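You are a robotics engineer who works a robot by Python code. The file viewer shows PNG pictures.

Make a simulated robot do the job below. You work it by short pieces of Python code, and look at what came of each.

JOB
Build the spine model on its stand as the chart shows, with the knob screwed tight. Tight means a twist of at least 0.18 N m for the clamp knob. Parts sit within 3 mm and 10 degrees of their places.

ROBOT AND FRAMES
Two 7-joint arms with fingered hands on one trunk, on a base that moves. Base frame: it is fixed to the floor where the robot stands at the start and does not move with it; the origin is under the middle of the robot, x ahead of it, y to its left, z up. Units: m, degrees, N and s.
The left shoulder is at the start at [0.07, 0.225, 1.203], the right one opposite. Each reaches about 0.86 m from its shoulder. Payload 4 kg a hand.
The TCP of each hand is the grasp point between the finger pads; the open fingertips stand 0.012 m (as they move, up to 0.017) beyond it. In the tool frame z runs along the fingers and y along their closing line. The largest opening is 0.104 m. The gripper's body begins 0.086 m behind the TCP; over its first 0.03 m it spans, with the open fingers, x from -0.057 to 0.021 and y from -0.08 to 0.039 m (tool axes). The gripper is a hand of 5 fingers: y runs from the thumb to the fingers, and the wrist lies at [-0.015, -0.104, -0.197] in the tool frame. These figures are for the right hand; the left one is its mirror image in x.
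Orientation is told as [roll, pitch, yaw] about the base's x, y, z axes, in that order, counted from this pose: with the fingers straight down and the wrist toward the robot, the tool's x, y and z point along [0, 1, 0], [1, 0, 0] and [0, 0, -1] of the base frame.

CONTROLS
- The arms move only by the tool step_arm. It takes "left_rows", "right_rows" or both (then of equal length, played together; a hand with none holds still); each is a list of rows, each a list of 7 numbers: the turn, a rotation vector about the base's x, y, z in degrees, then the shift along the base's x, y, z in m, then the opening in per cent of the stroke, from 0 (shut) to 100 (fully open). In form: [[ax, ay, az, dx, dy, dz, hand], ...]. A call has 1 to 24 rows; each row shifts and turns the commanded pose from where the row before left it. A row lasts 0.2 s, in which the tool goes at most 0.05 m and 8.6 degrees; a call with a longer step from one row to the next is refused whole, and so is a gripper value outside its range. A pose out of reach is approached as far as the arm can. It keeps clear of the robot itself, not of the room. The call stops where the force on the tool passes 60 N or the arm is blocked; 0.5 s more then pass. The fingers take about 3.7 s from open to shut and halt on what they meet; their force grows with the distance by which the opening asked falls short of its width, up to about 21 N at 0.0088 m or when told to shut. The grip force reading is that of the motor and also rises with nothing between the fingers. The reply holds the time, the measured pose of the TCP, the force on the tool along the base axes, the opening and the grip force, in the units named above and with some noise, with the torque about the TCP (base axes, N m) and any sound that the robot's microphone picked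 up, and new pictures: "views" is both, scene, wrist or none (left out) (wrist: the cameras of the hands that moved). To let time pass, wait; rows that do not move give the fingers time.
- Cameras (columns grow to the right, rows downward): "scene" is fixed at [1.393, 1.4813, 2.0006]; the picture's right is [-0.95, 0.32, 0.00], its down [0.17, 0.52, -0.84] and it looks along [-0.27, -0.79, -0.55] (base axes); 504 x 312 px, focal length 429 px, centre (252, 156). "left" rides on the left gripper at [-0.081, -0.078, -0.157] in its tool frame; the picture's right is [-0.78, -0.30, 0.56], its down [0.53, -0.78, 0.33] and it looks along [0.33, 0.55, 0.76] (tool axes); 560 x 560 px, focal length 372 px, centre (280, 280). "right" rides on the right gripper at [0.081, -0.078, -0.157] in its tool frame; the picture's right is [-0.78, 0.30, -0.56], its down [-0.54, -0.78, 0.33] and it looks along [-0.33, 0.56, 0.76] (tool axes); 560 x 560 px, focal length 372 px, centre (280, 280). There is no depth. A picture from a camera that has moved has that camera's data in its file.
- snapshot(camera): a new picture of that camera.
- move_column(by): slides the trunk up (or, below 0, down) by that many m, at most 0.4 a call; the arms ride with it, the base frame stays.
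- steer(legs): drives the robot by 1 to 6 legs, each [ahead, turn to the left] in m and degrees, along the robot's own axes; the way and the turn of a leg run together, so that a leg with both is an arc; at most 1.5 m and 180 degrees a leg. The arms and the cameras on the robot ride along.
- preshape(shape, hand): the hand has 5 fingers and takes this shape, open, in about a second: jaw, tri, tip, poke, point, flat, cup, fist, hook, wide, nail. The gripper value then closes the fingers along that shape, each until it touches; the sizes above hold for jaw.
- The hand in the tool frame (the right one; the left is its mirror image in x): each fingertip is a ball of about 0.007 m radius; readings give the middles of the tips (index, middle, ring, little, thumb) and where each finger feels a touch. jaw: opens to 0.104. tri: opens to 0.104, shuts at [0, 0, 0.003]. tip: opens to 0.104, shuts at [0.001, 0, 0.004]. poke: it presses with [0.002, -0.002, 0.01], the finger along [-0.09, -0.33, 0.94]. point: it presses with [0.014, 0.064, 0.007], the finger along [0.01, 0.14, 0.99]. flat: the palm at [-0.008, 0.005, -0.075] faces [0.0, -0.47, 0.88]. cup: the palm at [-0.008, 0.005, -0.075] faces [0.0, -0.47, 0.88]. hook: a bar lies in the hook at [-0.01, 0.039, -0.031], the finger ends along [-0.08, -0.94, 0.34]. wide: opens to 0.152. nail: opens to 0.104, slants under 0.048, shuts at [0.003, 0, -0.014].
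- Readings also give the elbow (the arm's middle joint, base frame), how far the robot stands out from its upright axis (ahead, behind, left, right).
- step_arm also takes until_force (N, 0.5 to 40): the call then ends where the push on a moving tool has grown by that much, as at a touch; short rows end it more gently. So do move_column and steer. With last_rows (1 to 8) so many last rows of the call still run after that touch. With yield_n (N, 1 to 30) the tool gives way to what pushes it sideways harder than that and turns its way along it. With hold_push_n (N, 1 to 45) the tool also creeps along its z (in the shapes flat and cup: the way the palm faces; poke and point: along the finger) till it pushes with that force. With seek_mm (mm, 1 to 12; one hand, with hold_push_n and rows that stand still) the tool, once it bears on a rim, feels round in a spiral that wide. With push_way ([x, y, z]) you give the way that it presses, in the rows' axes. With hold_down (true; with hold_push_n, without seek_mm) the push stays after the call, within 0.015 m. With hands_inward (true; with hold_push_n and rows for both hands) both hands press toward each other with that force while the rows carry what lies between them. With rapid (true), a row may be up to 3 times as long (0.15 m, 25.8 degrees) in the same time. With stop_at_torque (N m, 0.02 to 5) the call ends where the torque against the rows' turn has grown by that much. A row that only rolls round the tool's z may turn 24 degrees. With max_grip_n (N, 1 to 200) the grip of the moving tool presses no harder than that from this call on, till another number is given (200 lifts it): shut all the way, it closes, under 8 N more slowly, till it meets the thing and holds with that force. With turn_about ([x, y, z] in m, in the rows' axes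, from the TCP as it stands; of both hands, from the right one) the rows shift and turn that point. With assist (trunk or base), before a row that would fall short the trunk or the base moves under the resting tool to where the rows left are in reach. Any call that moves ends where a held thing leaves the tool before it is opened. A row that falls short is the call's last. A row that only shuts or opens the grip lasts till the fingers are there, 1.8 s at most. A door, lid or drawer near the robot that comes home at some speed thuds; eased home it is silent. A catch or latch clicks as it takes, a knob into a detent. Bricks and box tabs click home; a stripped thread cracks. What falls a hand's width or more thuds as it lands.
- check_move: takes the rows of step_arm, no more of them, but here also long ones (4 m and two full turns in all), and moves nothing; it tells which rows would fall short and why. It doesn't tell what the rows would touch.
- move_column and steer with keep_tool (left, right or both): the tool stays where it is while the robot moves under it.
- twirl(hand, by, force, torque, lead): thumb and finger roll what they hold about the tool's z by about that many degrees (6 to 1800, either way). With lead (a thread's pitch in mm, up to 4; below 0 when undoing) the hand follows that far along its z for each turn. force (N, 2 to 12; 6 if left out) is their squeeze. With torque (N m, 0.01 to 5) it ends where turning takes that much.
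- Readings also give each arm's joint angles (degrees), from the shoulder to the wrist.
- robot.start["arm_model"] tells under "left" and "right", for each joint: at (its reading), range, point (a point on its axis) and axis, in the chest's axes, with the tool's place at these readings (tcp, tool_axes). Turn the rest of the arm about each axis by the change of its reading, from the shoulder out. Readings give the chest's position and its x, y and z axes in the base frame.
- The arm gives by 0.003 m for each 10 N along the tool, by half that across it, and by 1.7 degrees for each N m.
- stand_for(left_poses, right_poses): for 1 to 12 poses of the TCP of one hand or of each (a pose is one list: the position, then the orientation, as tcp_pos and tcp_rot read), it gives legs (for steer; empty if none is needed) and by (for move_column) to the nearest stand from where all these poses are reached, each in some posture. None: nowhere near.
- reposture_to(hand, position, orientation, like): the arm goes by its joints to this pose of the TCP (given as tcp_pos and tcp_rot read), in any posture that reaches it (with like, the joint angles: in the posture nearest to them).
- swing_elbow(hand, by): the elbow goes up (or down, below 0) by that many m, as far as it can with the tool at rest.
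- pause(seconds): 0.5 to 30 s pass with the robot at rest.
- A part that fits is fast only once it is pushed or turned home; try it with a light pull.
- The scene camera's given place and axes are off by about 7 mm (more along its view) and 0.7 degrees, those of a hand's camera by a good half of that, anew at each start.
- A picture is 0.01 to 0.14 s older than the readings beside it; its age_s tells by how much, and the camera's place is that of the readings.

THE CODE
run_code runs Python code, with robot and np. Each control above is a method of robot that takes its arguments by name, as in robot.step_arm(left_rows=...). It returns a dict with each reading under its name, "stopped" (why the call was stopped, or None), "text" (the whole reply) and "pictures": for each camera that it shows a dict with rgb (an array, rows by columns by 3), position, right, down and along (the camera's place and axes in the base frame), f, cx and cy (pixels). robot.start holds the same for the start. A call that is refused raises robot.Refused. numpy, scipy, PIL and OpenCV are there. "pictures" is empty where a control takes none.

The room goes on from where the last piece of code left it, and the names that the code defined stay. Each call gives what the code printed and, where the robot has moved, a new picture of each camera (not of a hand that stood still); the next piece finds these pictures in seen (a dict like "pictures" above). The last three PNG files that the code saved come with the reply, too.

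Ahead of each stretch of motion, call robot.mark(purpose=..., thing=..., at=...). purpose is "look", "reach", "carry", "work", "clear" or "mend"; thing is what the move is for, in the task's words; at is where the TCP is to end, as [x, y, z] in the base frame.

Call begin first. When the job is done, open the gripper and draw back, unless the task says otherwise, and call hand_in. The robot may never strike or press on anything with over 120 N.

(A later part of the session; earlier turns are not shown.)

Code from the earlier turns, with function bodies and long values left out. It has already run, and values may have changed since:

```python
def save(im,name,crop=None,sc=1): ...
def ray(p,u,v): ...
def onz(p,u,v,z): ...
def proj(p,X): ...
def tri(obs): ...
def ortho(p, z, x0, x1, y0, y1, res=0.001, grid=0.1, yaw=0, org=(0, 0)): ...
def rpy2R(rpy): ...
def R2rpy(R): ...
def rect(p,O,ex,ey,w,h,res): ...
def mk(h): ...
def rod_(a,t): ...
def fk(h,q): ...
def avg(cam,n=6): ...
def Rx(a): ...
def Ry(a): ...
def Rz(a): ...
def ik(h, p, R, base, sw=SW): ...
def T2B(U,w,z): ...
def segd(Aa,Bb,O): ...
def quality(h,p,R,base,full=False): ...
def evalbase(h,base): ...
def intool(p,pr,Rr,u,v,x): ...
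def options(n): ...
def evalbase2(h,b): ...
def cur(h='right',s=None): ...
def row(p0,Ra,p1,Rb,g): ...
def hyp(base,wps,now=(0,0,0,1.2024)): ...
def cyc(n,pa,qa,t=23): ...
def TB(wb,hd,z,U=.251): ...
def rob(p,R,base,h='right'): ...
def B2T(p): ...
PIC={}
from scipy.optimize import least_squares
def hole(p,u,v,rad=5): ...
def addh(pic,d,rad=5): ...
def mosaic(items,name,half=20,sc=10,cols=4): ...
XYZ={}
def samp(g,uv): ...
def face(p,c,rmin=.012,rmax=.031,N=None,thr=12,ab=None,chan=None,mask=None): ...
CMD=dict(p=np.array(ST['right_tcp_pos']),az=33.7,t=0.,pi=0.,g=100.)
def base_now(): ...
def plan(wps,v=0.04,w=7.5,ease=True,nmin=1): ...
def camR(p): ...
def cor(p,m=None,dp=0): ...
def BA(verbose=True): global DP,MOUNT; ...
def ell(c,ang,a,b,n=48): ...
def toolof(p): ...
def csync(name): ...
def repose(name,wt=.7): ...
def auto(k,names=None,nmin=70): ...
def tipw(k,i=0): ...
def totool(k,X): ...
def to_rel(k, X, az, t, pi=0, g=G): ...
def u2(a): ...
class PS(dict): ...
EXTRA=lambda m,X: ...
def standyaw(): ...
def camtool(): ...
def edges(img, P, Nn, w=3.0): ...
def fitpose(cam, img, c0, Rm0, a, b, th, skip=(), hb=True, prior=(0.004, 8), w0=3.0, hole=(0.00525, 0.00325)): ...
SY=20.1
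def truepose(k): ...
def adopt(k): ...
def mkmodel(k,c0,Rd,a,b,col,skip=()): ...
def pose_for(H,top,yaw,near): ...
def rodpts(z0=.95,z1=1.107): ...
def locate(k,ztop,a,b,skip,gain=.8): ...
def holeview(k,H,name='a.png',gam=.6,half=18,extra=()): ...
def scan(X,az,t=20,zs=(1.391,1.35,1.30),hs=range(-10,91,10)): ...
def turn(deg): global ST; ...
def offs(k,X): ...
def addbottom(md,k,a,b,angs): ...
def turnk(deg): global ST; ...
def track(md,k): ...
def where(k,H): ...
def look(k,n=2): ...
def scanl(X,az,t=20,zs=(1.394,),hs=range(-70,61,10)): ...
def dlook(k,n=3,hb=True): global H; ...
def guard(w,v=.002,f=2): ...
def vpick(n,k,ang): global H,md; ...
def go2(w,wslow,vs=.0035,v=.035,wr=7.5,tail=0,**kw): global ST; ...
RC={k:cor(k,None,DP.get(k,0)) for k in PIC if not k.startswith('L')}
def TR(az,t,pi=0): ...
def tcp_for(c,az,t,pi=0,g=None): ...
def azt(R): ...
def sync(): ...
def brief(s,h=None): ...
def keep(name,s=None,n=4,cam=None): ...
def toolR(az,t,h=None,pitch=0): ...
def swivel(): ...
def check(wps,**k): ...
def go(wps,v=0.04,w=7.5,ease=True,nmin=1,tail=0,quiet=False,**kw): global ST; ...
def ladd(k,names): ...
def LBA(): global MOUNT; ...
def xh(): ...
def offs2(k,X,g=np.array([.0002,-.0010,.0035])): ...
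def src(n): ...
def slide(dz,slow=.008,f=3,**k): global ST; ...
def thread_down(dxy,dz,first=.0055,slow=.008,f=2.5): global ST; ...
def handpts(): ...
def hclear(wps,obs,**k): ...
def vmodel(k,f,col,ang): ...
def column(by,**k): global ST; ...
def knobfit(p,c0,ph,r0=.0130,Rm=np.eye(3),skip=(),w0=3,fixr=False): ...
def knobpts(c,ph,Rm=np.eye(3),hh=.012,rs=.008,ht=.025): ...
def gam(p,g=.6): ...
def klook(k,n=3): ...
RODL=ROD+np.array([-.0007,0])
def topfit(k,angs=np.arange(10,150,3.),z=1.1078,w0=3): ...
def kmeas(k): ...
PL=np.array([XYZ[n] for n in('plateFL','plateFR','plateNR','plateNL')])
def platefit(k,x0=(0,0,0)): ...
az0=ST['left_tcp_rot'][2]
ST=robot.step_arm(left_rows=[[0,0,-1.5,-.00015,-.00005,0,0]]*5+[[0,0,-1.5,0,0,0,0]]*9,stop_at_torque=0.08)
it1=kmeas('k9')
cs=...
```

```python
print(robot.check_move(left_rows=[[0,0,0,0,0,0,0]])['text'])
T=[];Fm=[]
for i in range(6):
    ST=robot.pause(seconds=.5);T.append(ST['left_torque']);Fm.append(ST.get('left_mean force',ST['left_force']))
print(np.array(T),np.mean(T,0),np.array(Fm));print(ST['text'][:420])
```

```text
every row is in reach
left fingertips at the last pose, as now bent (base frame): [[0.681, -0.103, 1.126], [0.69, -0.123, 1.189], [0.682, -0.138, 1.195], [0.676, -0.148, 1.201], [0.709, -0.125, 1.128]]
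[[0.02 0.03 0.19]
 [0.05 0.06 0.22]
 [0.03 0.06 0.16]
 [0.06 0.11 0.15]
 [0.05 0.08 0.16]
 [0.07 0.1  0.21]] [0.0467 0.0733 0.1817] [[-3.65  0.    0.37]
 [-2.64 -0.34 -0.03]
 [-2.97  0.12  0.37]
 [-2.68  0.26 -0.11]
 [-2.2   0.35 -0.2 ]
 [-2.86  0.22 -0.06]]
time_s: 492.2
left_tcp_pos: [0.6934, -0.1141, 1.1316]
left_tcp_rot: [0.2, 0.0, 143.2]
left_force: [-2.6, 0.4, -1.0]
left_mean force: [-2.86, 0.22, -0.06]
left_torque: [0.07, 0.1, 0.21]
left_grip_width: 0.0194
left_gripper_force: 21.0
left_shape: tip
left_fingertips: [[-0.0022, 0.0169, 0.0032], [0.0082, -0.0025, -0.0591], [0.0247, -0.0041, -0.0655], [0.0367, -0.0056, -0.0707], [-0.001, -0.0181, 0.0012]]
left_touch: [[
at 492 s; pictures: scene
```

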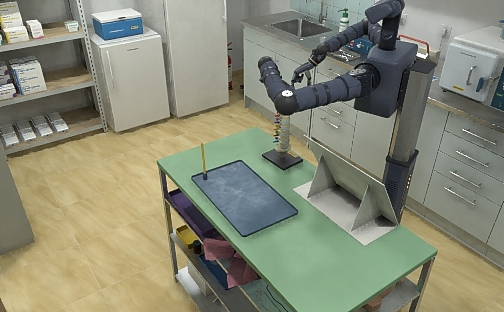

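```python
sync();print(CMD)
KAX=np.array([.6940,-.1139]);GK=np.array([-.0012,-.0012,0])
pk2=np.r_[KAX,1.1305]-TR(-99.5,0)@GK
W=[dict(p=pk2,az=-99.5,t=0,pi=0)]
CMD['g']=0
if check([dict(W[0],g=36)]):
    go([dict(g=36)],quiet=True)
    it0=kmeas('k10')
    rows,Y,Rs=plan(W,v=.01,w=8.3);go(W,v=.01,w=8.3)
    it1=kmeas('k11');mosaic([it0,it1],'a.png',60,5,2)
```

```text
{'p': array([ 0.6934, -0.1141,  1.1316]), 'az': np.float64(-216.8), 't': np.float64(-0.2000000000000003), 'pi': np.float64(1.2722218725854067e-14), 'g': 0.0}
17 rows; arm clearance at swivel 60/80/100/120 [0.016 0.099 0.164 0.182] now 82 | every row is in reach
k10 45 in tool [-1.91  0.19 -3.85] ph -24.3 r 12.92 top on axis [ 0.694  -0.114   1.1349]
stopped: None | time_s 497.3 | tcp_pos [0.6933, -0.1157, 1.13] | tcp_rot [-0.2, -0.3, -99.8] | force [0.2, 0.5, -0.9] | torque [0.0, 0.01, 0.0] | grip_width 0.0389 | gripper_force 0.1 | joint angles [74.3, 97.4, -71.5, 136.1, 99.3, -53.7, -9.5] | elbow [0.718, 0.2954, 1.3206] | chest position [0.2453, 0.0006, 1.3103]
  tips [-0.0001, 0.0257, 0.0034] [-0.0001, -0.0276, 0.0035] {"left joints allow a turn about the tool's z of": [190.0, -20.0]}
  err mm [-1.7 -0.4 -0.5] swivel 90
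k11 50 in tool [-0.6  -3.17 -3.85] ph 1.7 r 13.25 top on axis [ 0.6938 -0.1141  1.1319]
at 497 s; pictures: scene, left, a.png
```

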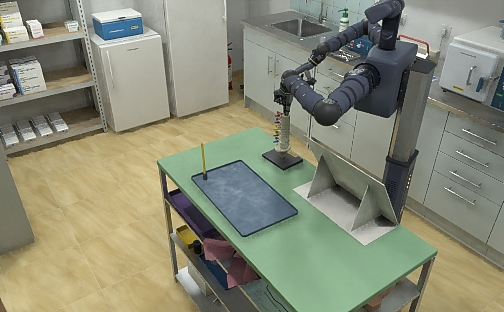

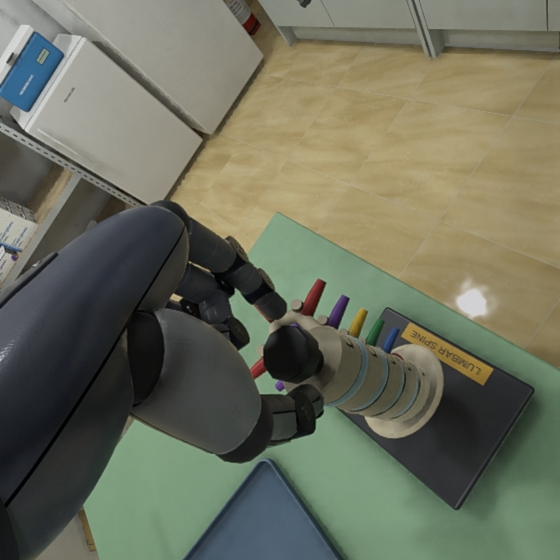

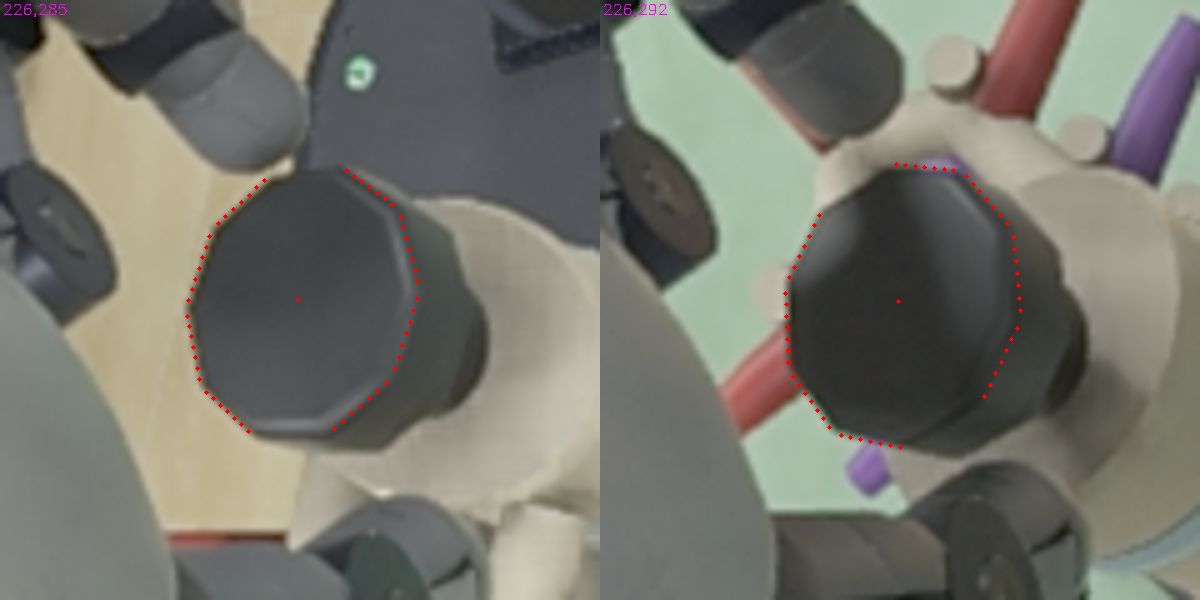

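```python
go([dict(dp=-.0011*u2(-99.5),g=31)],v=.002,ease=False,quiet=True)
go([dict(g=0)],tail=2,max_grip_n=200)
it0=kmeas('k12');az0=ST['left_tcp_rot'][2]
ta=TR(-99.5,0)@np.array([-.0012,-.0014,0])
ST=robot.step_arm(left_rows=[[0,0,-2,0,0,0,0]]*24,stop_at_torque=0.25,turn_about=[float(x) for x in ta]);brief(ST);sync()
it1=kmeas('k13');print('turned',(ST['left_tcp_rot'][2]-az0+180)%360-180)
mosaic([(gam(cor('k13')),400,390,proj(cor('k13'),PL))],'a.png',150,3,1);mosaic([it0,it1],'b.png',60,5,2)
```

```text
stopped: None | time_s 499.3 | tcp_pos [0.6951, -0.1144, 1.129] | tcp_rot [-0.2, -0.2, -99.9] | force [0.3, 1.8, 0.3] | torque [0.01, 0.02, 0.02] | grip_width 0.0245 | gripper_force 9.5 | joint angles [77.8, 97.4, -74.7, 136.0, 99.5, -54.3, -10.0] | elbow [0.7185, 0.2948, 1.319] | chest position [0.2456, 0.0003, 1.3088]
  tips [-0.0014, 0.0168, 0.0024] [0.0001, -0.0202, 0.0027] {'left_mean force': [0.25, 1.02, 0.38], 'left_touch': [[-0.001, 0.0121, 0.0048], None, None, None, [-0.0007, -0.0152, 0.0031]], 'right_mean force': [-0.03, 0.08, 0.04], "left joints allow a turn about the tool's z of": [190.0, -20.0]}
  err mm [-0.1 -0.2 -1.5] swivel 90
k12 37 in tool [-0.45 -1.31 -3.85] ph -1.6 r 12.84 top on axis [ 0.6946 -0.1134  1.1337]
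stopped: stopped in row 15 (left hand): the torque grew by the amount asked; the commanded pose is now the measured one | time_s 504.3 | tcp_pos [0.695, -0.1143, 1.1293] | tcp_rot [0.0, -0.3, -125.0] | force [0.4, 2.2, -0.2] | torque [0.02, 0.03, 0.22] | grip_width 0.0221 | gripper_force 20.8 | joint angles [77.0, 91.8, -73.8, 127.0, 116.2, -63.2, -42.1] | elbow [0.7375, 0.2707, 1.3099] | chest position [0.2453, 0.0005, 1.3088]
  tips [0.0, 0.0159, 0.0027] [0.0016, -0.0202, 0.0018] {'left_touch': [[-0.0001, 0.0116, 0.0029], None, None, None, [0.0013, -0.0146, 0.0032]], "left joints allow a turn about the tool's z of": [170.0, -40.0]}
k13 49 in tool [-0.25 -1.43 -3.85] ph 7.2 r 13.29 top on axis [ 0.695  -0.1137  1.1326]
turned -25.099999999999994
at 504 s; pictures: scene, left, a.png, b.png
```

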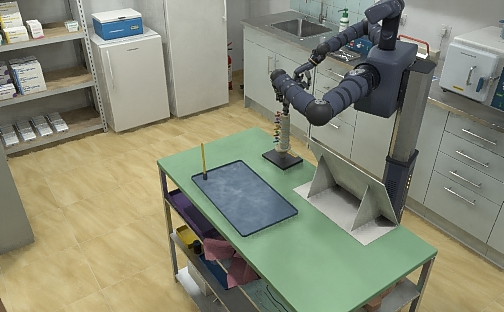

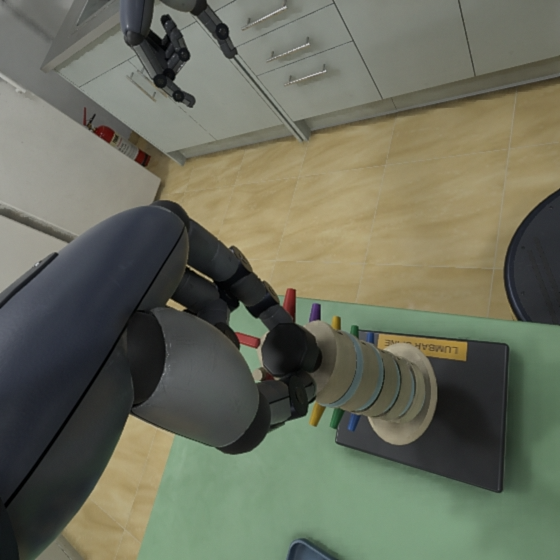

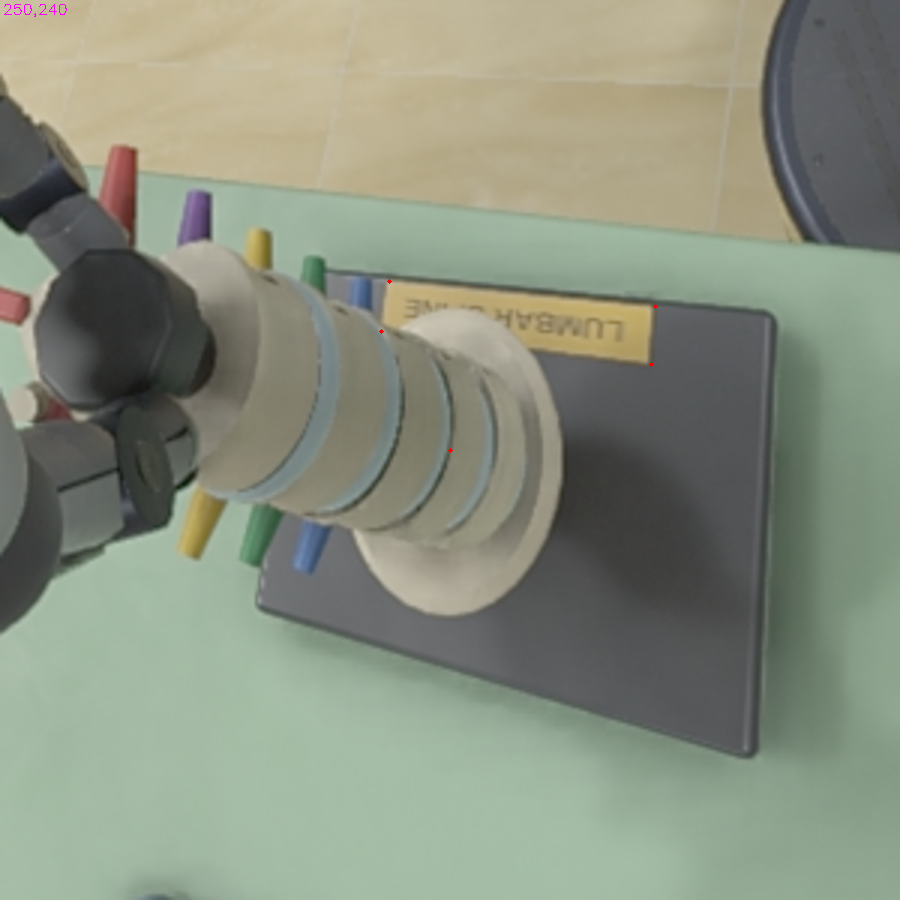

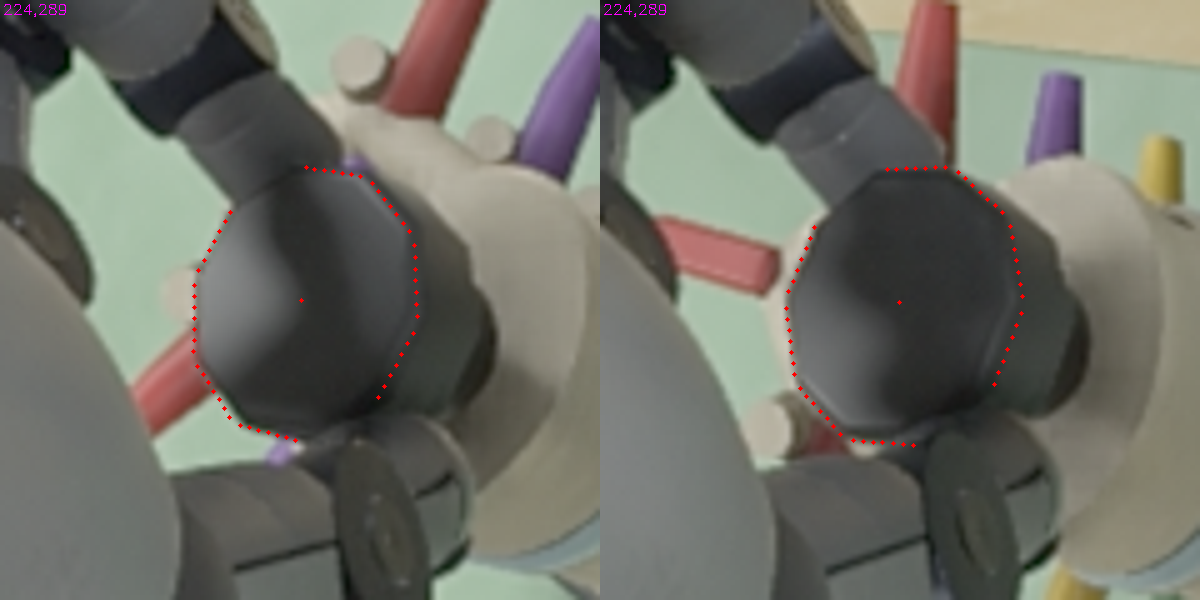

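```python
def tq(n=5):
    global ST
    T=[ST['left_torque']];Fm=[]
    for i in range(n):
        ST=robot.pause(seconds=.5);T.append(ST['left_torque']);Fm.append(ST.get('left_mean force',ST['left_force']))
    print(np.array(T)[:,2],np.mean(T,0),np.mean(Fm,0),ST['left_tcp_rot'])
tq()
```

```text
[0.22 0.22 0.18 0.16 0.18 0.16] [0.     0.035  0.1867] [-0.524  2.774  0.228] [-0.1, -0.3, -125.4]
at 507 s; pictures: scene
```

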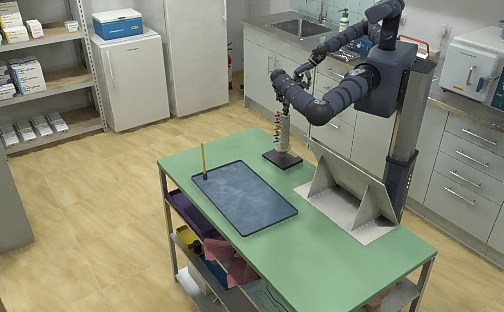

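```python
az0=ST['left_tcp_rot'][2];ta=TR(az0,0)@np.array([-.0005,-.0014,0])
ST=robot.step_arm(left_rows=[[0,0,-2,0,.0001,0,0]]*4+[[0,0,-2,0,0,0,0]]*10,stop_at_torque=0.14,turn_about=[float(x) for x in ta]);brief(ST);sync()
it1=kmeas('k14');print('turned',(ST['left_tcp_rot'][2]-az0+180)%360-180)
tq(3)
mosaic([(gam(cor('k14')),400,390,proj(cor('k14'),PL))],'a.png',150,3,1);mosaic([it1],'b.png',60,5,1)
```

```text
stopped: stopped in row 12 (left hand): the torque grew by the amount asked; the commanded pose is now the measured one | time_s 511.0 | tcp_pos [0.6947, -0.1137, 1.13] | tcp_rot [0.2, -0.5, -147.3] | force [1.8, -0.3, 1.4] | torque [0.0, 0.01, 0.19] | grip_width 0.0221 | gripper_force 21.0 | joint angles [76.4, 84.9, -72.3, 119.8, 123.7, -75.5, -62.7] | elbow [0.7585, 0.2396, 1.3048] | chest position [0.2459, -0.0001, 1.3088]
  tips [0.0, 0.0159, 0.0027] [-0.0011, -0.0182, 0.0033] {'left_touch': [[0.0002, 0.0121, 0.0025], None, None, None, [0.0001, -0.015, 0.0031]], "left joints allow a turn about the tool's z of": [150.0, -70.0]}
k14 44 in tool [-0.61 -0.91 -3.85] ph -23.8 r 12.89 top on axis [ 0.6946 -0.114   1.1327]
turned -21.900000000000006
[0.19 0.2  0.17 0.26] [-0.005  0.015  0.205] [ 1.5967 -0.1267  0.7367] [0.1, -0.5, -147.3]
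at 513 s; pictures: scene, left, a.png, b.png
```

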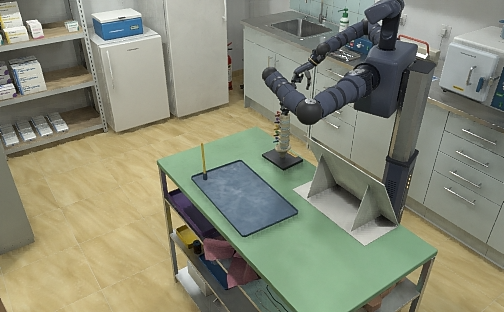

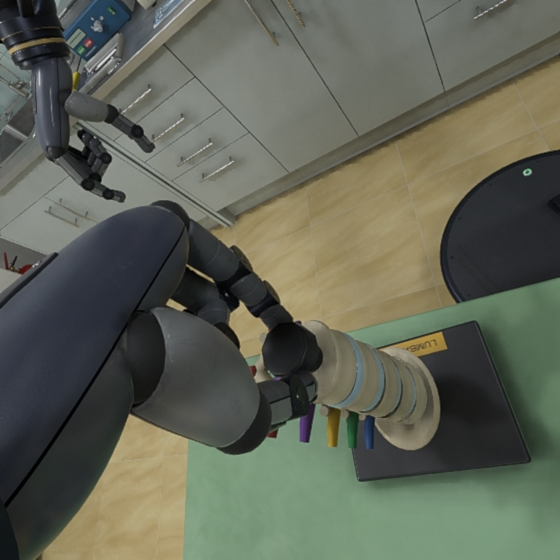

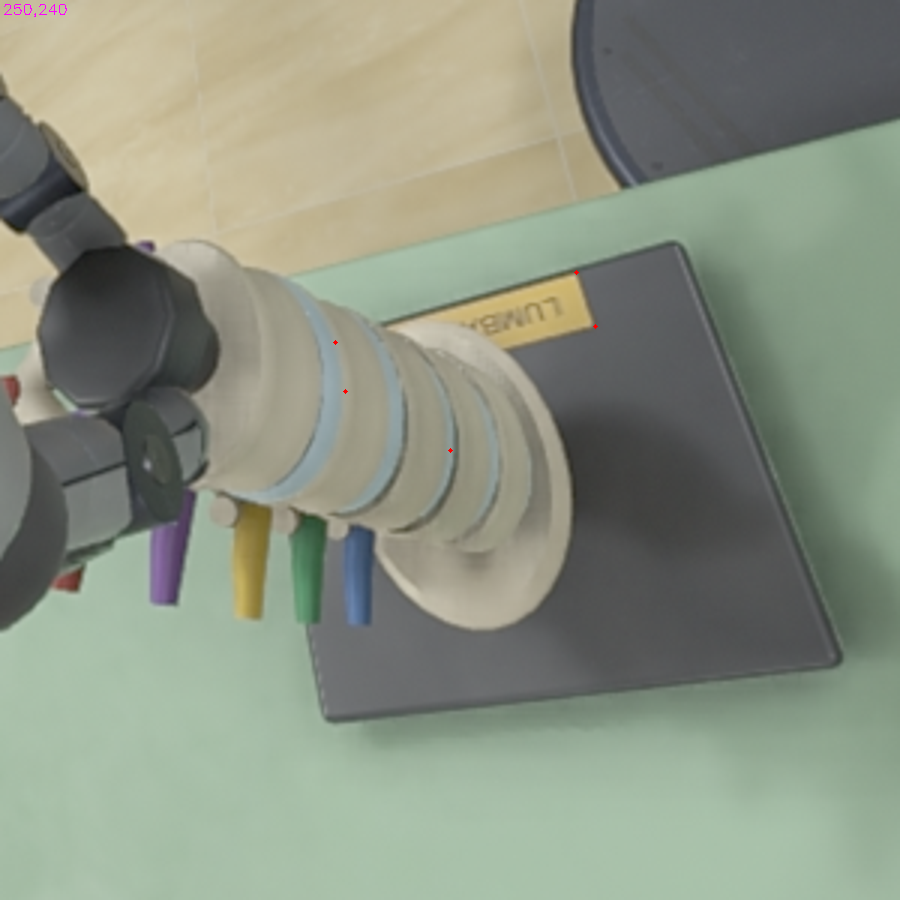

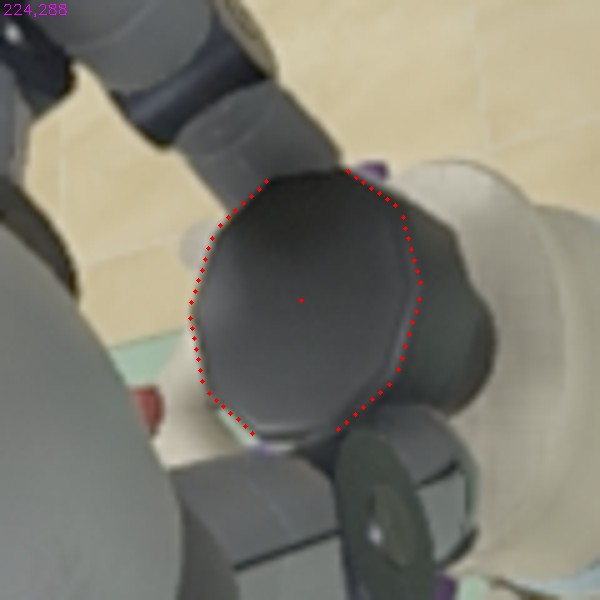

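```python
ALL=dict(RC);ALL.update({k:cor(k) for k in('L1','L2','L3','L4','L5','rv','rh','rh2')})
def hidden(k,uv):
    u=uv[0] if k in RC else 560-uv[0]
    return (u>290 and uv[1]>200) or (u>225 and 385<uv[1]<475)
for n in('blue','green','yellow','purple','red'):
    out=[]
    for k,p in ALL.items():
        uv=proj(p,XYZ[n]);v=p['position']-XYZ[n];dist=np.linalg.norm(v)
        if 30<uv[0]<530 and 30<uv[1]<530 and -v@p['along']>0 and not hidden(k,uv):
            px=p['rgb'][int(uv[1])-9:int(uv[1])+9,int(uv[0])-9:int(uv[0])+9].mean((0,1))
            if px[0]>px[2]+8: out.append((round(np.degrees(np.arccos(v[2]/dist))),k,round(float(dist),2)))
    print(n,XYZ[n],sorted(out)[:9])
```

```text
blue [ 1.0211 -0.1008  0.8893] [(23, 'bh', 0.23), (24, 'bu', 0.2), (25, 'bg', 0.18), (25, 'bl', 0.18), (46, 'r1', 0.81), (57, 'r0', 0.69)]
green [1.0091 0.1987 0.8894] [(21, 'gh', 0.2), (22, 'gu', 0.19), (24, 'gl', 0.18), (30, 'r2', 0.65), (59, 'd1h', 0.44), (63, 'd1u', 0.42)]
yellow [1.0174 0.0683 0.8896] [(21, 'yh', 0.21), (23, 'yu', 0.2), (24, 'yl', 0.18), (30, 'r2', 0.66), (31, 'g0', 0.5), (42, 'bh', 0.29), (47, 'g1', 0.61), (47, 'g2', 0.61), (47, 'g3', 0.61)]
purple [0.933  0.0157 0.8895] [(18, 'pv', 0.25), (22, 'g0', 0.46), (23, 'ph', 0.2), (23, 'y0', 0.48), (24, 'pu', 0.2), (25, 'r2', 0.63), (26, 'pl', 0.18), (38, 'd1h', 0.29), (39, 'g2', 0.54)]
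red [0.8591 0.1368 0.8896] [(9, 'gv', 0.41), (14, 'd3v', 0.45), (16, 'r2', 0.59), (19, 'g0', 0.46), (21, 'rh', 0.2), (24, 'rh2', 0.2), (25, 'y0', 0.48), (26, 'p0', 0.48), (33, 'L2', 0.66)]
at 513 s; pictures: none, as the robot has not moved
```

```python
ZA=.877
tiles=[]
for n,k in[('red','gv'),('red','d3v'),('red','rv'),('purple','pv'),('purple','d1h'),('yellow','bh'),('blue','bh'),('green','gh')]:
    p=ALL[k];f=face(p,XYZ[n]);print(n,k,f['c'],f['ang'],f['ab'],f['n'])
    im=ortho(p,ZA,-.05,.05,-.05,.05,res=.00025,grid=.01,yaw=f['ang']+90,org=f['c'][:2]);tiles.append(im[:400,:400])
save(np.vstack([np.hstack(tiles[:4]),np.hstack(tiles[4:])]),'a.png')
```

```text
red gv [0.8584 0.1371 0.8896] -75.21701218384669 [21.065 16.072] 112
red d3v [0.8581 0.1369 0.8896] -75.32335667748171 [21.1216 16.0865] 106
red rv [0.8592 0.1371 0.8896] -76.25463089706327 [20.9632 16.1909] 95
purple pv [0.9327 0.0168 0.8895] -66.96659125859264 [22.0801 16.5497] 94
purple d1h [0.9329 0.0158 0.8895] -67.78423133318313 [22.0009 16.457 ] 116
yellow bh [1.0173 0.0683 0.8896] 1.3292926729357646 [23.1417 16.8999] 116
blue bh [ 1.0211 -0.1009  0.8893] 25.04654270585452 [25.5927 18.0691] 104
green gh [1.0085 0.1989 0.8894] -40.730043505419786 [24.3597 17.5715] 114
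at 513 s; pictures: a.png
```

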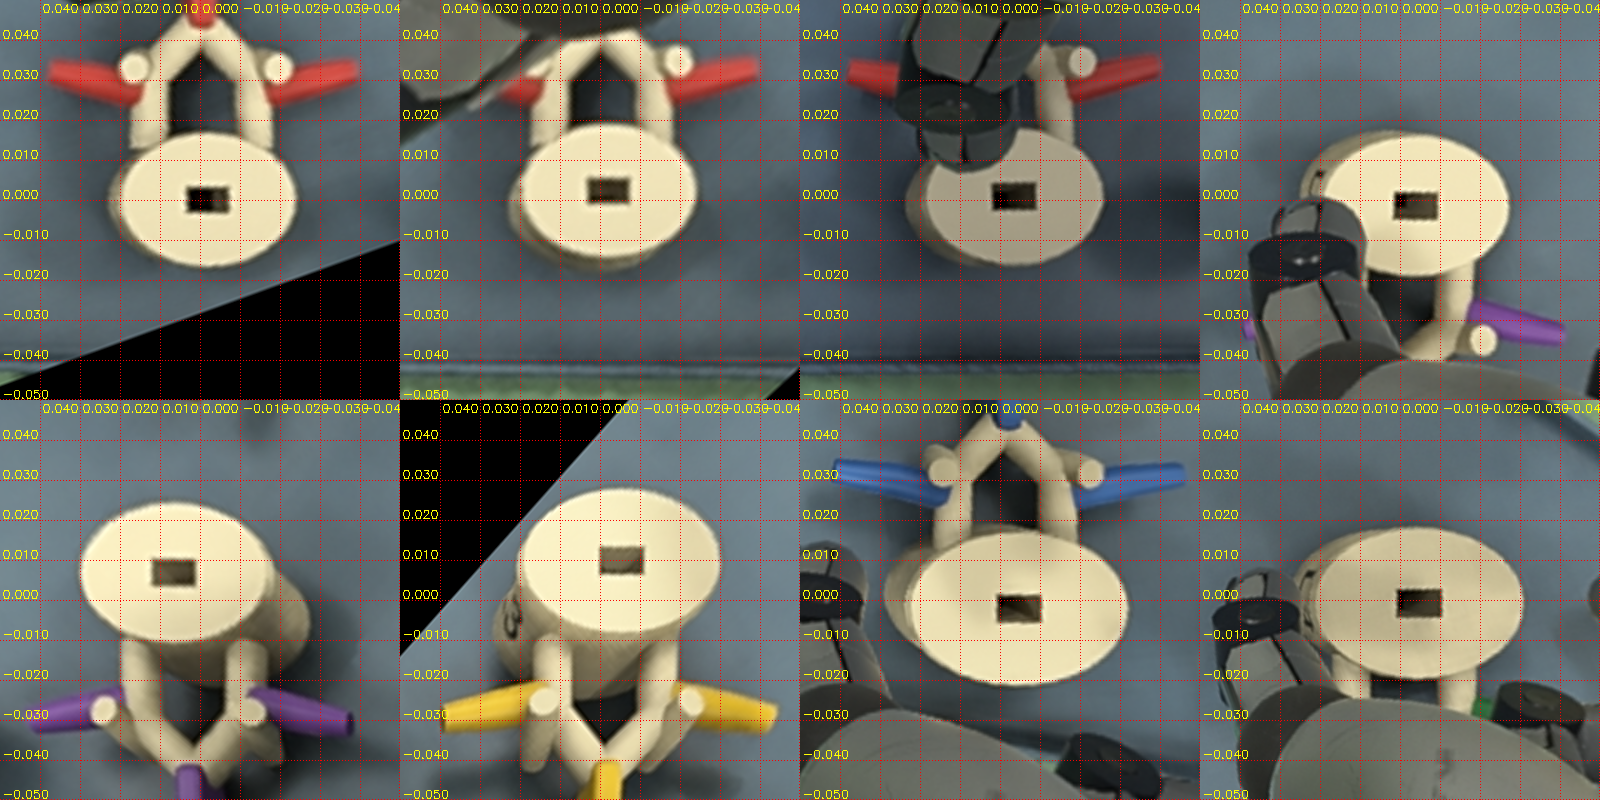

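```python
CAN=np.r_[RODL,0]+.0265*u2(SY-90);print(CAN)
its=[]
for k in('rod1','rod2','rod5','b1','r2','d1h'):
    p=RC[k];uv=proj(p,CAN+[0,0,.938]);print(k,uv)
    if 0<uv[0]<560 and 0<uv[1]<560: its.append((p,*uv))
mosaic(its,'a.png',60,4,3)
its=[]
NT=np.array([1.0893,-.0793,1.0555]);NH=np.array([1.0894,-.0766,.9005])
for k,p in ALL.items():
    uv=proj(p,NT);dist=(NT-p['position'])@p['along']
    if 15<uv[0]<545 and 15<uv[1]<545 and 0<dist<.7 and not hidden(k,uv): its.append((p,*uv,proj(p,ell(NT,0,5,5,12))));print(k,round(dist,2),end='; ')
mosaic(its[:18],'b.png',16,7,6)
b=np.array(base_now())
for zc in(1.309,1.39):
  b[3]=zc
  for az in(20,5,-145,-160):
    for z in(1.30,1.21,1.123):
        f=quality('left',CAN+[0,0,z],TR(az,0),b,True);print(zc,az,z,f[[9,11,13],8].round(0),f[11,1:8].round(0))
```

```text
[ 0.7035 -0.1389  0.    ]
rod1 [171.3909 430.8659]
rod2 [219.1677 451.878 ]
rod5 [251.9593 404.4048]
b1 [201.0714 424.1623]
r2 [143.8525 654.8888]
d1h [-431.3668  811.9631]
r1 0.64; g1 0.47; g2 0.47; g3 0.47; g3b 0.47; g4 0.46; g5 0.45; g6 0.36; after_g 0.4; y1 0.48; y2 0.46; y3 0.46; y4 0.39; p1 0.48; p2 0.47; p3 0.46; p4 0.41; after_p 0.49; L1 0.64; L2 0.65; L3 0.65; L4 0.38; L5 0.05; 1.309 20 1.3 [-37. -19.  -1.] [ 118.   52.  -82.  125.   97. -134.  138.]
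1.309 20 1.21 [-32. -13.   5.] [ 106.   55.  -85.  133.   88. -128.  144.]
1.309 20 1.123 [-26.  -8.   7.] [  92.   56.  -89.  137.   73. -123.  147.]
1.309 5 1.3 [-30. -12.   7.] [ 122.   57.  -84.  129.   93. -127.  121.]
1.309 5 1.21 [-25.  -7.   6.] [ 108.   60.  -86.  138.   82. -122.  128.]
1.309 5 1.123 [-19.  -2.   3.] [  92.   61.  -90.  141.   66. -117.  132.]
1.309 -145 1.3 [ 19.  20. -11.] [ 149.   71. -126.  106.  144.  -85.  -57.]
1.309 -145 1.21 [ 24.  27. -15.] [ 133.   77. -120.  114.  134.  -77.  -59.]
1.309 -145 1.123 [ 28.  28. -12.] [ 96.  81. -95. 116. 124. -71. -62.]
1.309 -160 1.3 [12. 18. -3.] [ 138.   67. -116.  102.  146.  -93.  -68.]
1.309 -160 1.21 [17. 27. -5.] [ 121.   73. -109.  109.  137.  -86.  -71.]
1.309 -160 1.123 [21. 32. -1.] [ 94.  76. -93. 112. 127. -80. -75.]
1.39 20 1.3 [-33. -14.   5.] [ 107.   55.  -85.  133.   89. -129.  144.]
1.39 20 1.21 [-26.  -9.   8.] [  93.   56.  -89.  136.   74. -124.  147.]
1.39 20 1.123 [-18.  -3.   9.] [  79.   56.  -94.  135.   58. -118.  149.]
1.39 5 1.3 [-26.  -7.   7.] [ 109.   59.  -86.  137.   83. -122.  127.]
1.39 5 1.21 [-20.  -3.   3.] [  93.   61.  -89.  141.   67. -118.  132.]
1.39 5 1.123 [-11.   2.   4.] [  77.   60.  -93.  140.   49. -113.  134.]
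1.39 -145 1.3 [ 24.  26. -15.] [ 135.   77. -121.  113.  135.  -78.  -59.]
1.39 -145 1.21 [ 28.  28. -13.] [ 99.  81. -97. 116. 124. -72. -62.]
1.39 -145 1.123 [29. 29.  1.] [ 56.  79. -65. 115. 114. -66. -66.]
1.39 -160 1.3 [16. 26. -5.] [ 124.   73. -110.  108.  138.  -86.  -71.]
1.39 -160 1.21 [20. 32. -2.] [ 96.  76. -94. 112. 128. -80. -74.]
1.39 -160 1.123 [25. 34. 10.] [ 66.  75. -75. 110. 118. -75. -79.]
at 513 s; pictures: a.png, b.png
```

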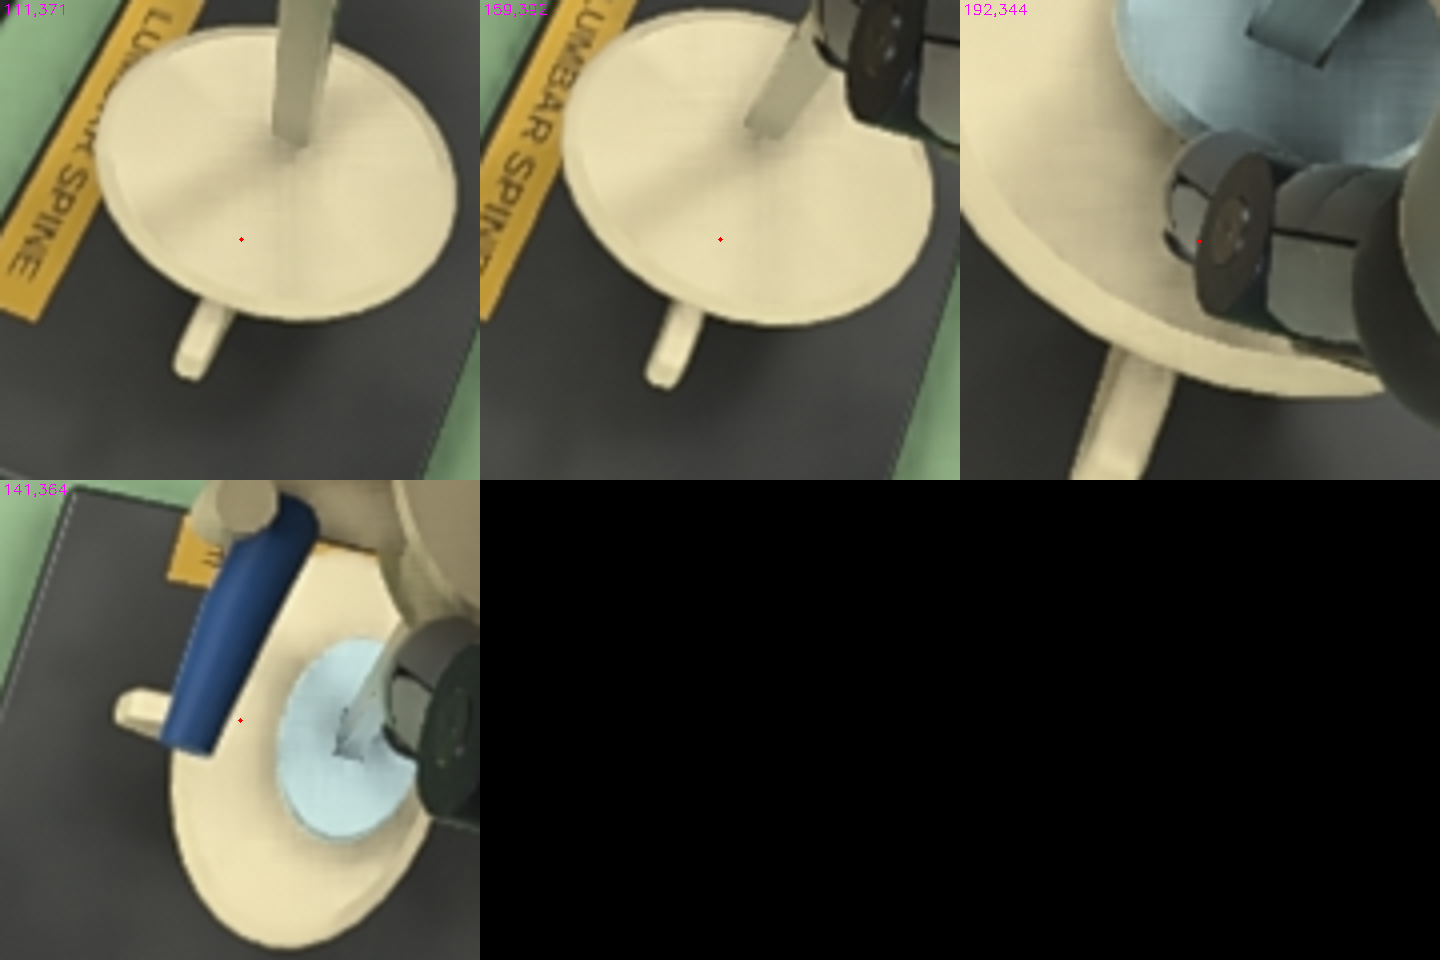

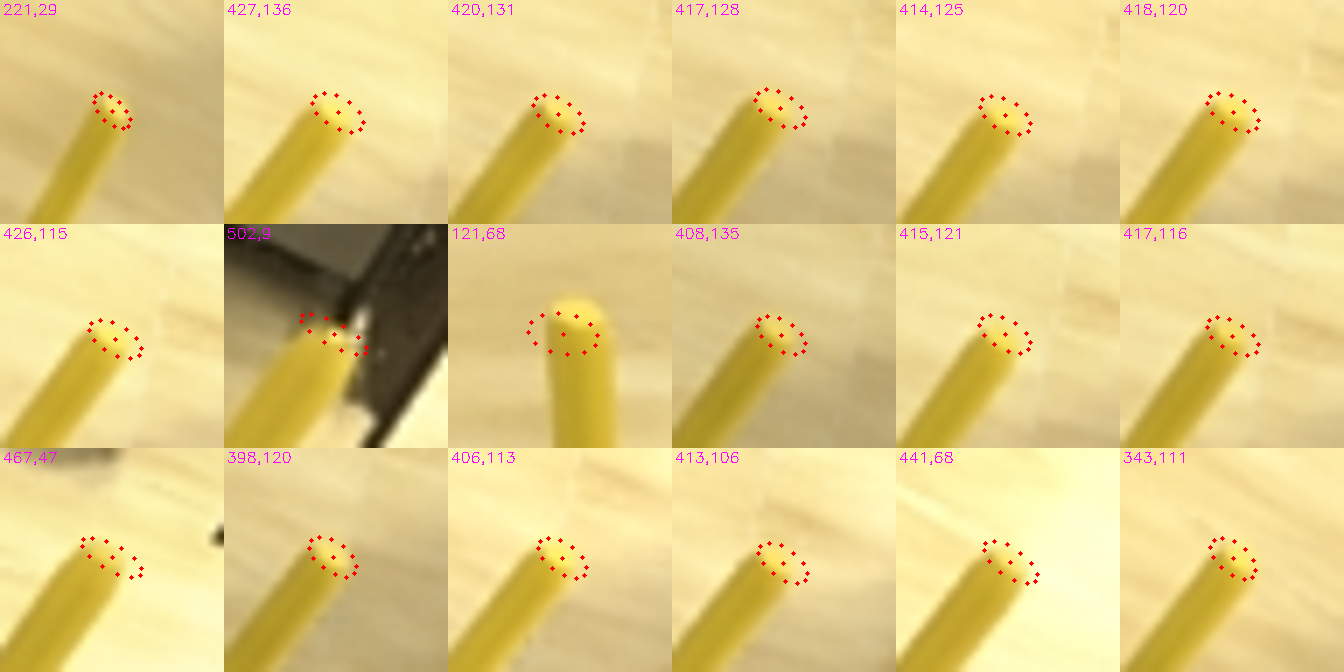

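```python
sync();CMD['g']=0
for az in(-30,-50,-70,-85):
    pn=tcp_for([NT[0],NT[1],1.0455],az,0)
    W=[dict(dp=[0,0,.025],g=36),dict(p=[.80,-.10,1.165],az=-130,t=0,pi=0),dict(p=pn+[-.02,0,.075],az=az,g=24),dict(p=pn+[0,0,.04]),dict(p=pn)]
    print(az,end=' ');check(W)
    f=quality('left',pn,TR(az,0),base_now(),True);print(f[[11,13,15]].round(2))
    print('  and on',end=' ');check(W+[dict(dp=[0,0,.06]),dict(p=[.9,-.12,1.27],az=(az-155)/2),dict(p=CAN+[0,0,1.32],az=-155),dict(p=CAN+[0,0,1.12])])
```

```text
-30 21 rows; arm clearance at swivel 60/80/100/120 [0.03  0.084 0.128 0.163] now 87 | every row is in reach
[[  90.     68.03   75.25  -72.27   68.59   73.91  -49.37   20.63   50.59    0.11    1.28]
 [ 110.    108.26   73.22 -127.91   68.59   88.38  -37.94   23.2    19.09    0.15    1.33]
 [ 130.    125.75   64.26 -161.07   68.59  107.23  -26.48   20.26  -14.07    0.16    1.38]]
  and on 44 rows; arm clearance at swivel 60/80/100/120 [0.03  0.089 0.132 0.168] now 87 | every row is in reach
-50 18 rows; arm clearance at swivel 60/80/100/120 [0.03  0.087 0.125 0.157] now 87 | every row is in reach
[[  90.     69.7    74.02  -73.47   59.94   96.22  -48.61  -15.76   41.94    0.11    1.28]
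 [ 110.    103.35   72.55 -123.31   59.94  116.44  -38.77  -19.93   23.69    0.14    1.32]
 [ 130.    120.51   65.07 -156.9    59.94  143.1   -30.85  -31.42   -9.9     0.16    1.37]]
  and on 39 rows; arm clearance at swivel 60/80/100/120 [0.03  0.09  0.127 0.159] now 87 | every row is in reach
-70 15 rows; arm clearance at swivel 60/80/100/120 [0.03  0.093 0.12  0.145] now 87 | every row is in reach
[[  90.     74.64   68.76  -77.85   45.13  115.44  -58.22  -50.46   27.13    0.11    1.28]
 [ 110.     94.66   67.92 -115.08   45.13  137.1   -51.87  -56.14   26.9     0.13    1.31]
 [ 130.    108.25   63.07 -146.05   45.13  161.21  -47.82  -64.99    0.95    0.15    1.34]]
  and on 34 rows; arm clearance at swivel 60/80/100/120 [0.03  0.1   0.128 0.152] now 87 | every row is in reach
-85 14 rows; arm clearance at swivel 60/80/100/120 [0.03  0.1   0.113 0.126] now 87 | every row is in reach
[[  90.     78.92   59.78  -81.6    25.31  124.35  -71.82  -74.5     7.31    0.11    1.28]
 [ 110.     87.24   59.42 -108.34   25.31  144.98  -68.62  -77.86    7.31    0.12    1.29]
 [ 130.     94.14   57.23 -133.77   25.31  166.15  -66.76  -82.28   -2.15    0.13    1.31]]
  and on 32 rows; arm clearance at swivel 60/80/100/120 [0.03  0.1   0.114 0.127] now 87 | every row is in reach
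at 513 s; pictures: scene
```

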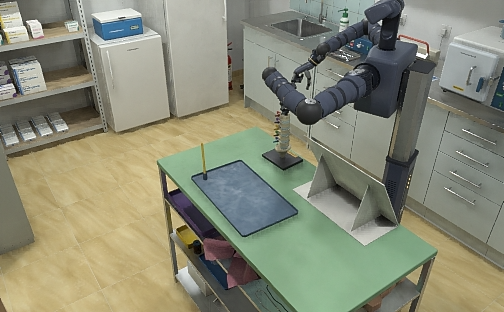

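```python
robot.mark(purpose='clear',thing='clamp knob',at=[float(CMD['p'][0]),float(CMD['p'][1]),1.157])
go([dict(g=36)],quiet=True)
it=kmeas('k15')
AZN=-62;pn=tcp_for([NT[0],NT[1],1.0455],AZN,0)
W=[dict(dp=[0,0,.027]),dict(p=[.80,-.10,1.17],az=-128,t=0,pi=0,g=34),dict(p=pn+[-.025,0,.07],az=AZN-3,g=24),dict(p=pn+[0,0,.045],az=AZN)]
robot.mark(purpose='reach',thing='nerve rod',at=[float(x) for x in pn])
go2(W,[dict(p=pn+[0,0,.032])],v=.035,vs=.0045)
keep('n1',n=3);print(repose('n1'));p=cor('n1')
mosaic([(p,*proj(p,NT),proj(p,np.linspace(NT,NH,10)))],'a.png',120,4,1)
```

```text
k15 45 in tool [-0.91 -1.57 -3.85] ph 9.0 r 13.2 top on axis [ 0.6946 -0.114   1.1325]
stopped: None | time_s 518.0 | tcp_pos [1.0891, -0.0816, 1.0806] | tcp_rot [0.0, 0.1, -62.3] | force [-0.9, -1.0, -0.8] | torque [0.05, 0.02, 0.02] | grip_width 0.0222 | gripper_force 0.2 | joint angles [74.3, 72.3, -72.1, 53.7, 104.5, -57.7, -34.6] | elbow [0.7837, 0.1746, 1.2829] | chest position [0.2459, 0.0001, 1.3095]
  tips [0.0002, 0.0192, 0.0036] [0.0003, -0.0205, 0.0036] {"left joints allow a turn about the tool's z of": [20.0, -140.0]}
  err mm [-0.6 -1.6 -0.5] swivel 85
(array([-1.3, -2.6, -0.8]), array([-0.2 ,  0.07, -0.08]))
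at 518 s; pictures: scene, left, a.png
```

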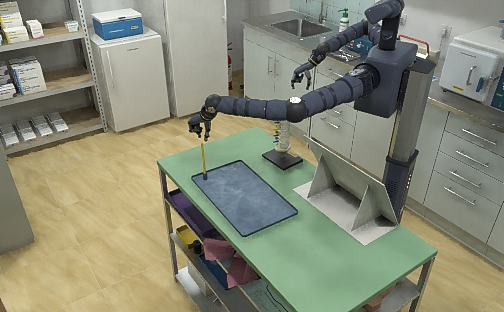

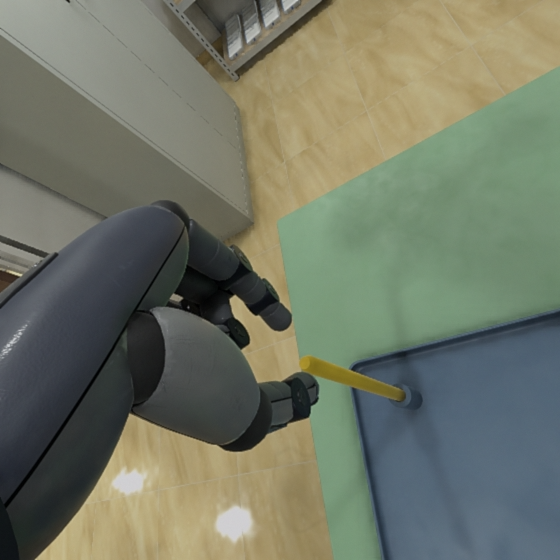

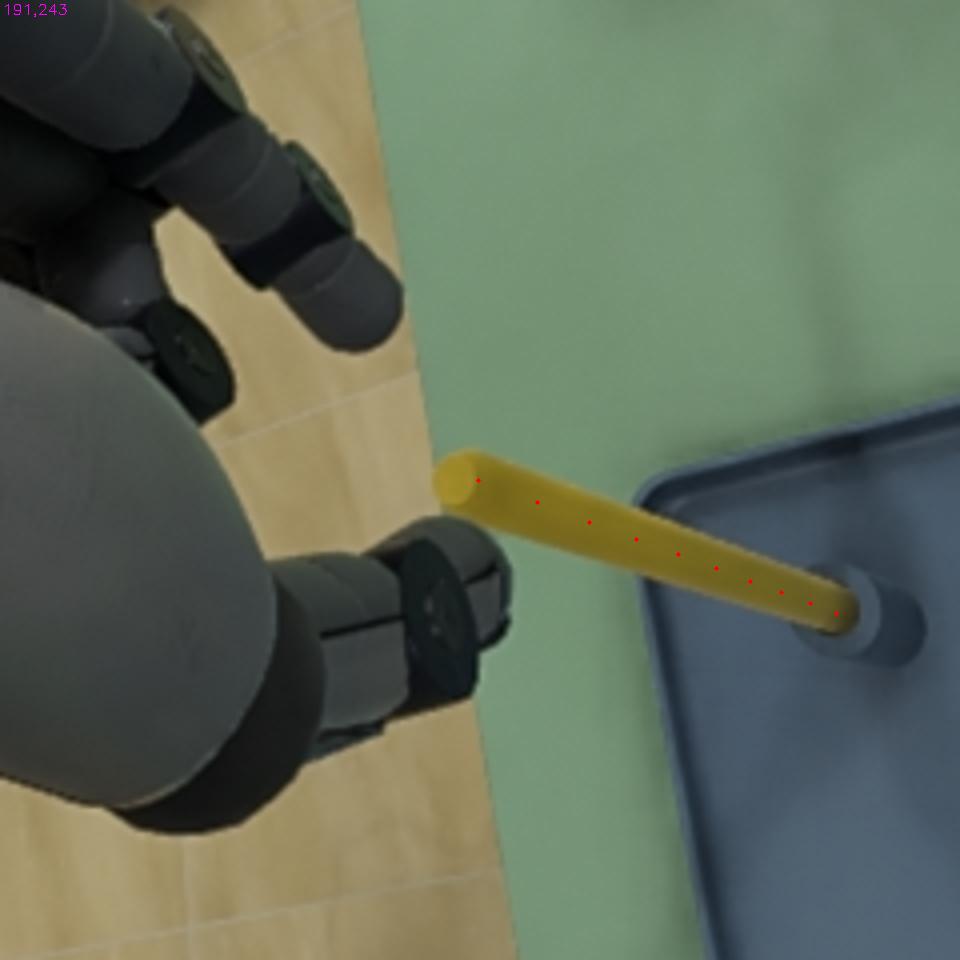

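```python
def rodsil(p,A,B,r,ss):
    X=A+np.outer(ss,B-A);d=(B-A)/np.linalg.norm(B-A);v=X-p['position'];v-=np.outer(v@d,d);D=np.linalg.norm(v,axis=1)[:,None];v/=D;n=np.cross(d,v)
    s=r/D;c=np.sqrt(1-s*s);return np.r_[X+r*(n*c-v*s),X+r*(-n*c-v*s)],d
def rodfit(views,A,B,r=.0045,pr=(.004,.004,.0005),w0=5):
    x=np.zeros(5);AB=lambda x:(A+[x[0],x[1],0],B+[x[2],x[3],0],r+x[4])
    for w in(w0,3,2,1.5):
        O=[]
        for p,ss,sg in views:
            M,d=rodsil(p,*AB(x),ss);P_=proj(p,M);D=proj(p,M+1e-3*d)-P_;D/=np.linalg.norm(D,axis=1)[:,None];Nn=np.c_[-D[:,1],D[:,0]]
            E,g,ok=edges(p['rgb'],P_,Nn,w*max(1,sg/2));ok&=(g>6)&(P_>4).all(1)&(P_<np.array(p['rgb'].shape[1::-1])-4).all(1);O.append((E,Nn,ok))
        res=lambda x:np.concatenate([np.sum((proj(p,rodsil(p,*AB(x),ss)[0])-E)*Nn,1)[ok]/sg for (p,ss,sg),(E,Nn,ok) in zip(views,O)]+[x[:2]/pr[0],x[2:4]/pr[1],x[4:]/pr[2]])
        s=least_squares(res,x,loss='soft_l1',x_scale=.001);x=s.x
    print('rodfit',AB(x),[int(o[2].sum()) for o in O],round(s.cost,1));return AB(x)
ss=np.linspace(.05,.9,25)
A_,B_,r_=rodfit([(cor('n1'),ss,.7),(cor('L4'),ss,1),(cor('d2d'),ss[8:],5),(cor('d2g'),ss[8:],5),(RC['after_g'],ss,1),(RC['p3'],ss,1),(RC['y4'],ss,1)],NT,NH)
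p=cor('n1');o,dd=ray(p,304.75,363.25);u=(A_-B_)/np.linalg.norm(A_-B_);t=np.linalg.lstsq(np.c_[u,-dd],o-A_,rcond=None)[0];NTOP=A_+t[0]*u;print('top',NTOP,o+t[1]*dd)
print('holder',onz(p,191+836/4,243+611/4,.9005))
its=[(q,*proj(q,NTOP),proj(q,ell(NTOP,0,3.2,3.2,10))) for q in(cor('n1'),cor('L4'),RC['after_g'],RC['g6'])];mosaic(its,'a.png',16,10,4)
```

```text
rodfit (array([ 1.0927, -0.079 ,  1.0555]), array([ 1.0887, -0.077 ,  0.9005]), np.float64(0.004806200705264748)) [50, 50, 34, 34, 48, 50, 50] 58.0
top [ 1.0927 -0.079   1.056 ] [ 1.0927 -0.0792  1.056 ]
holder [ 1.0895 -0.077   0.9005]
at 518 s; pictures: a.png
```

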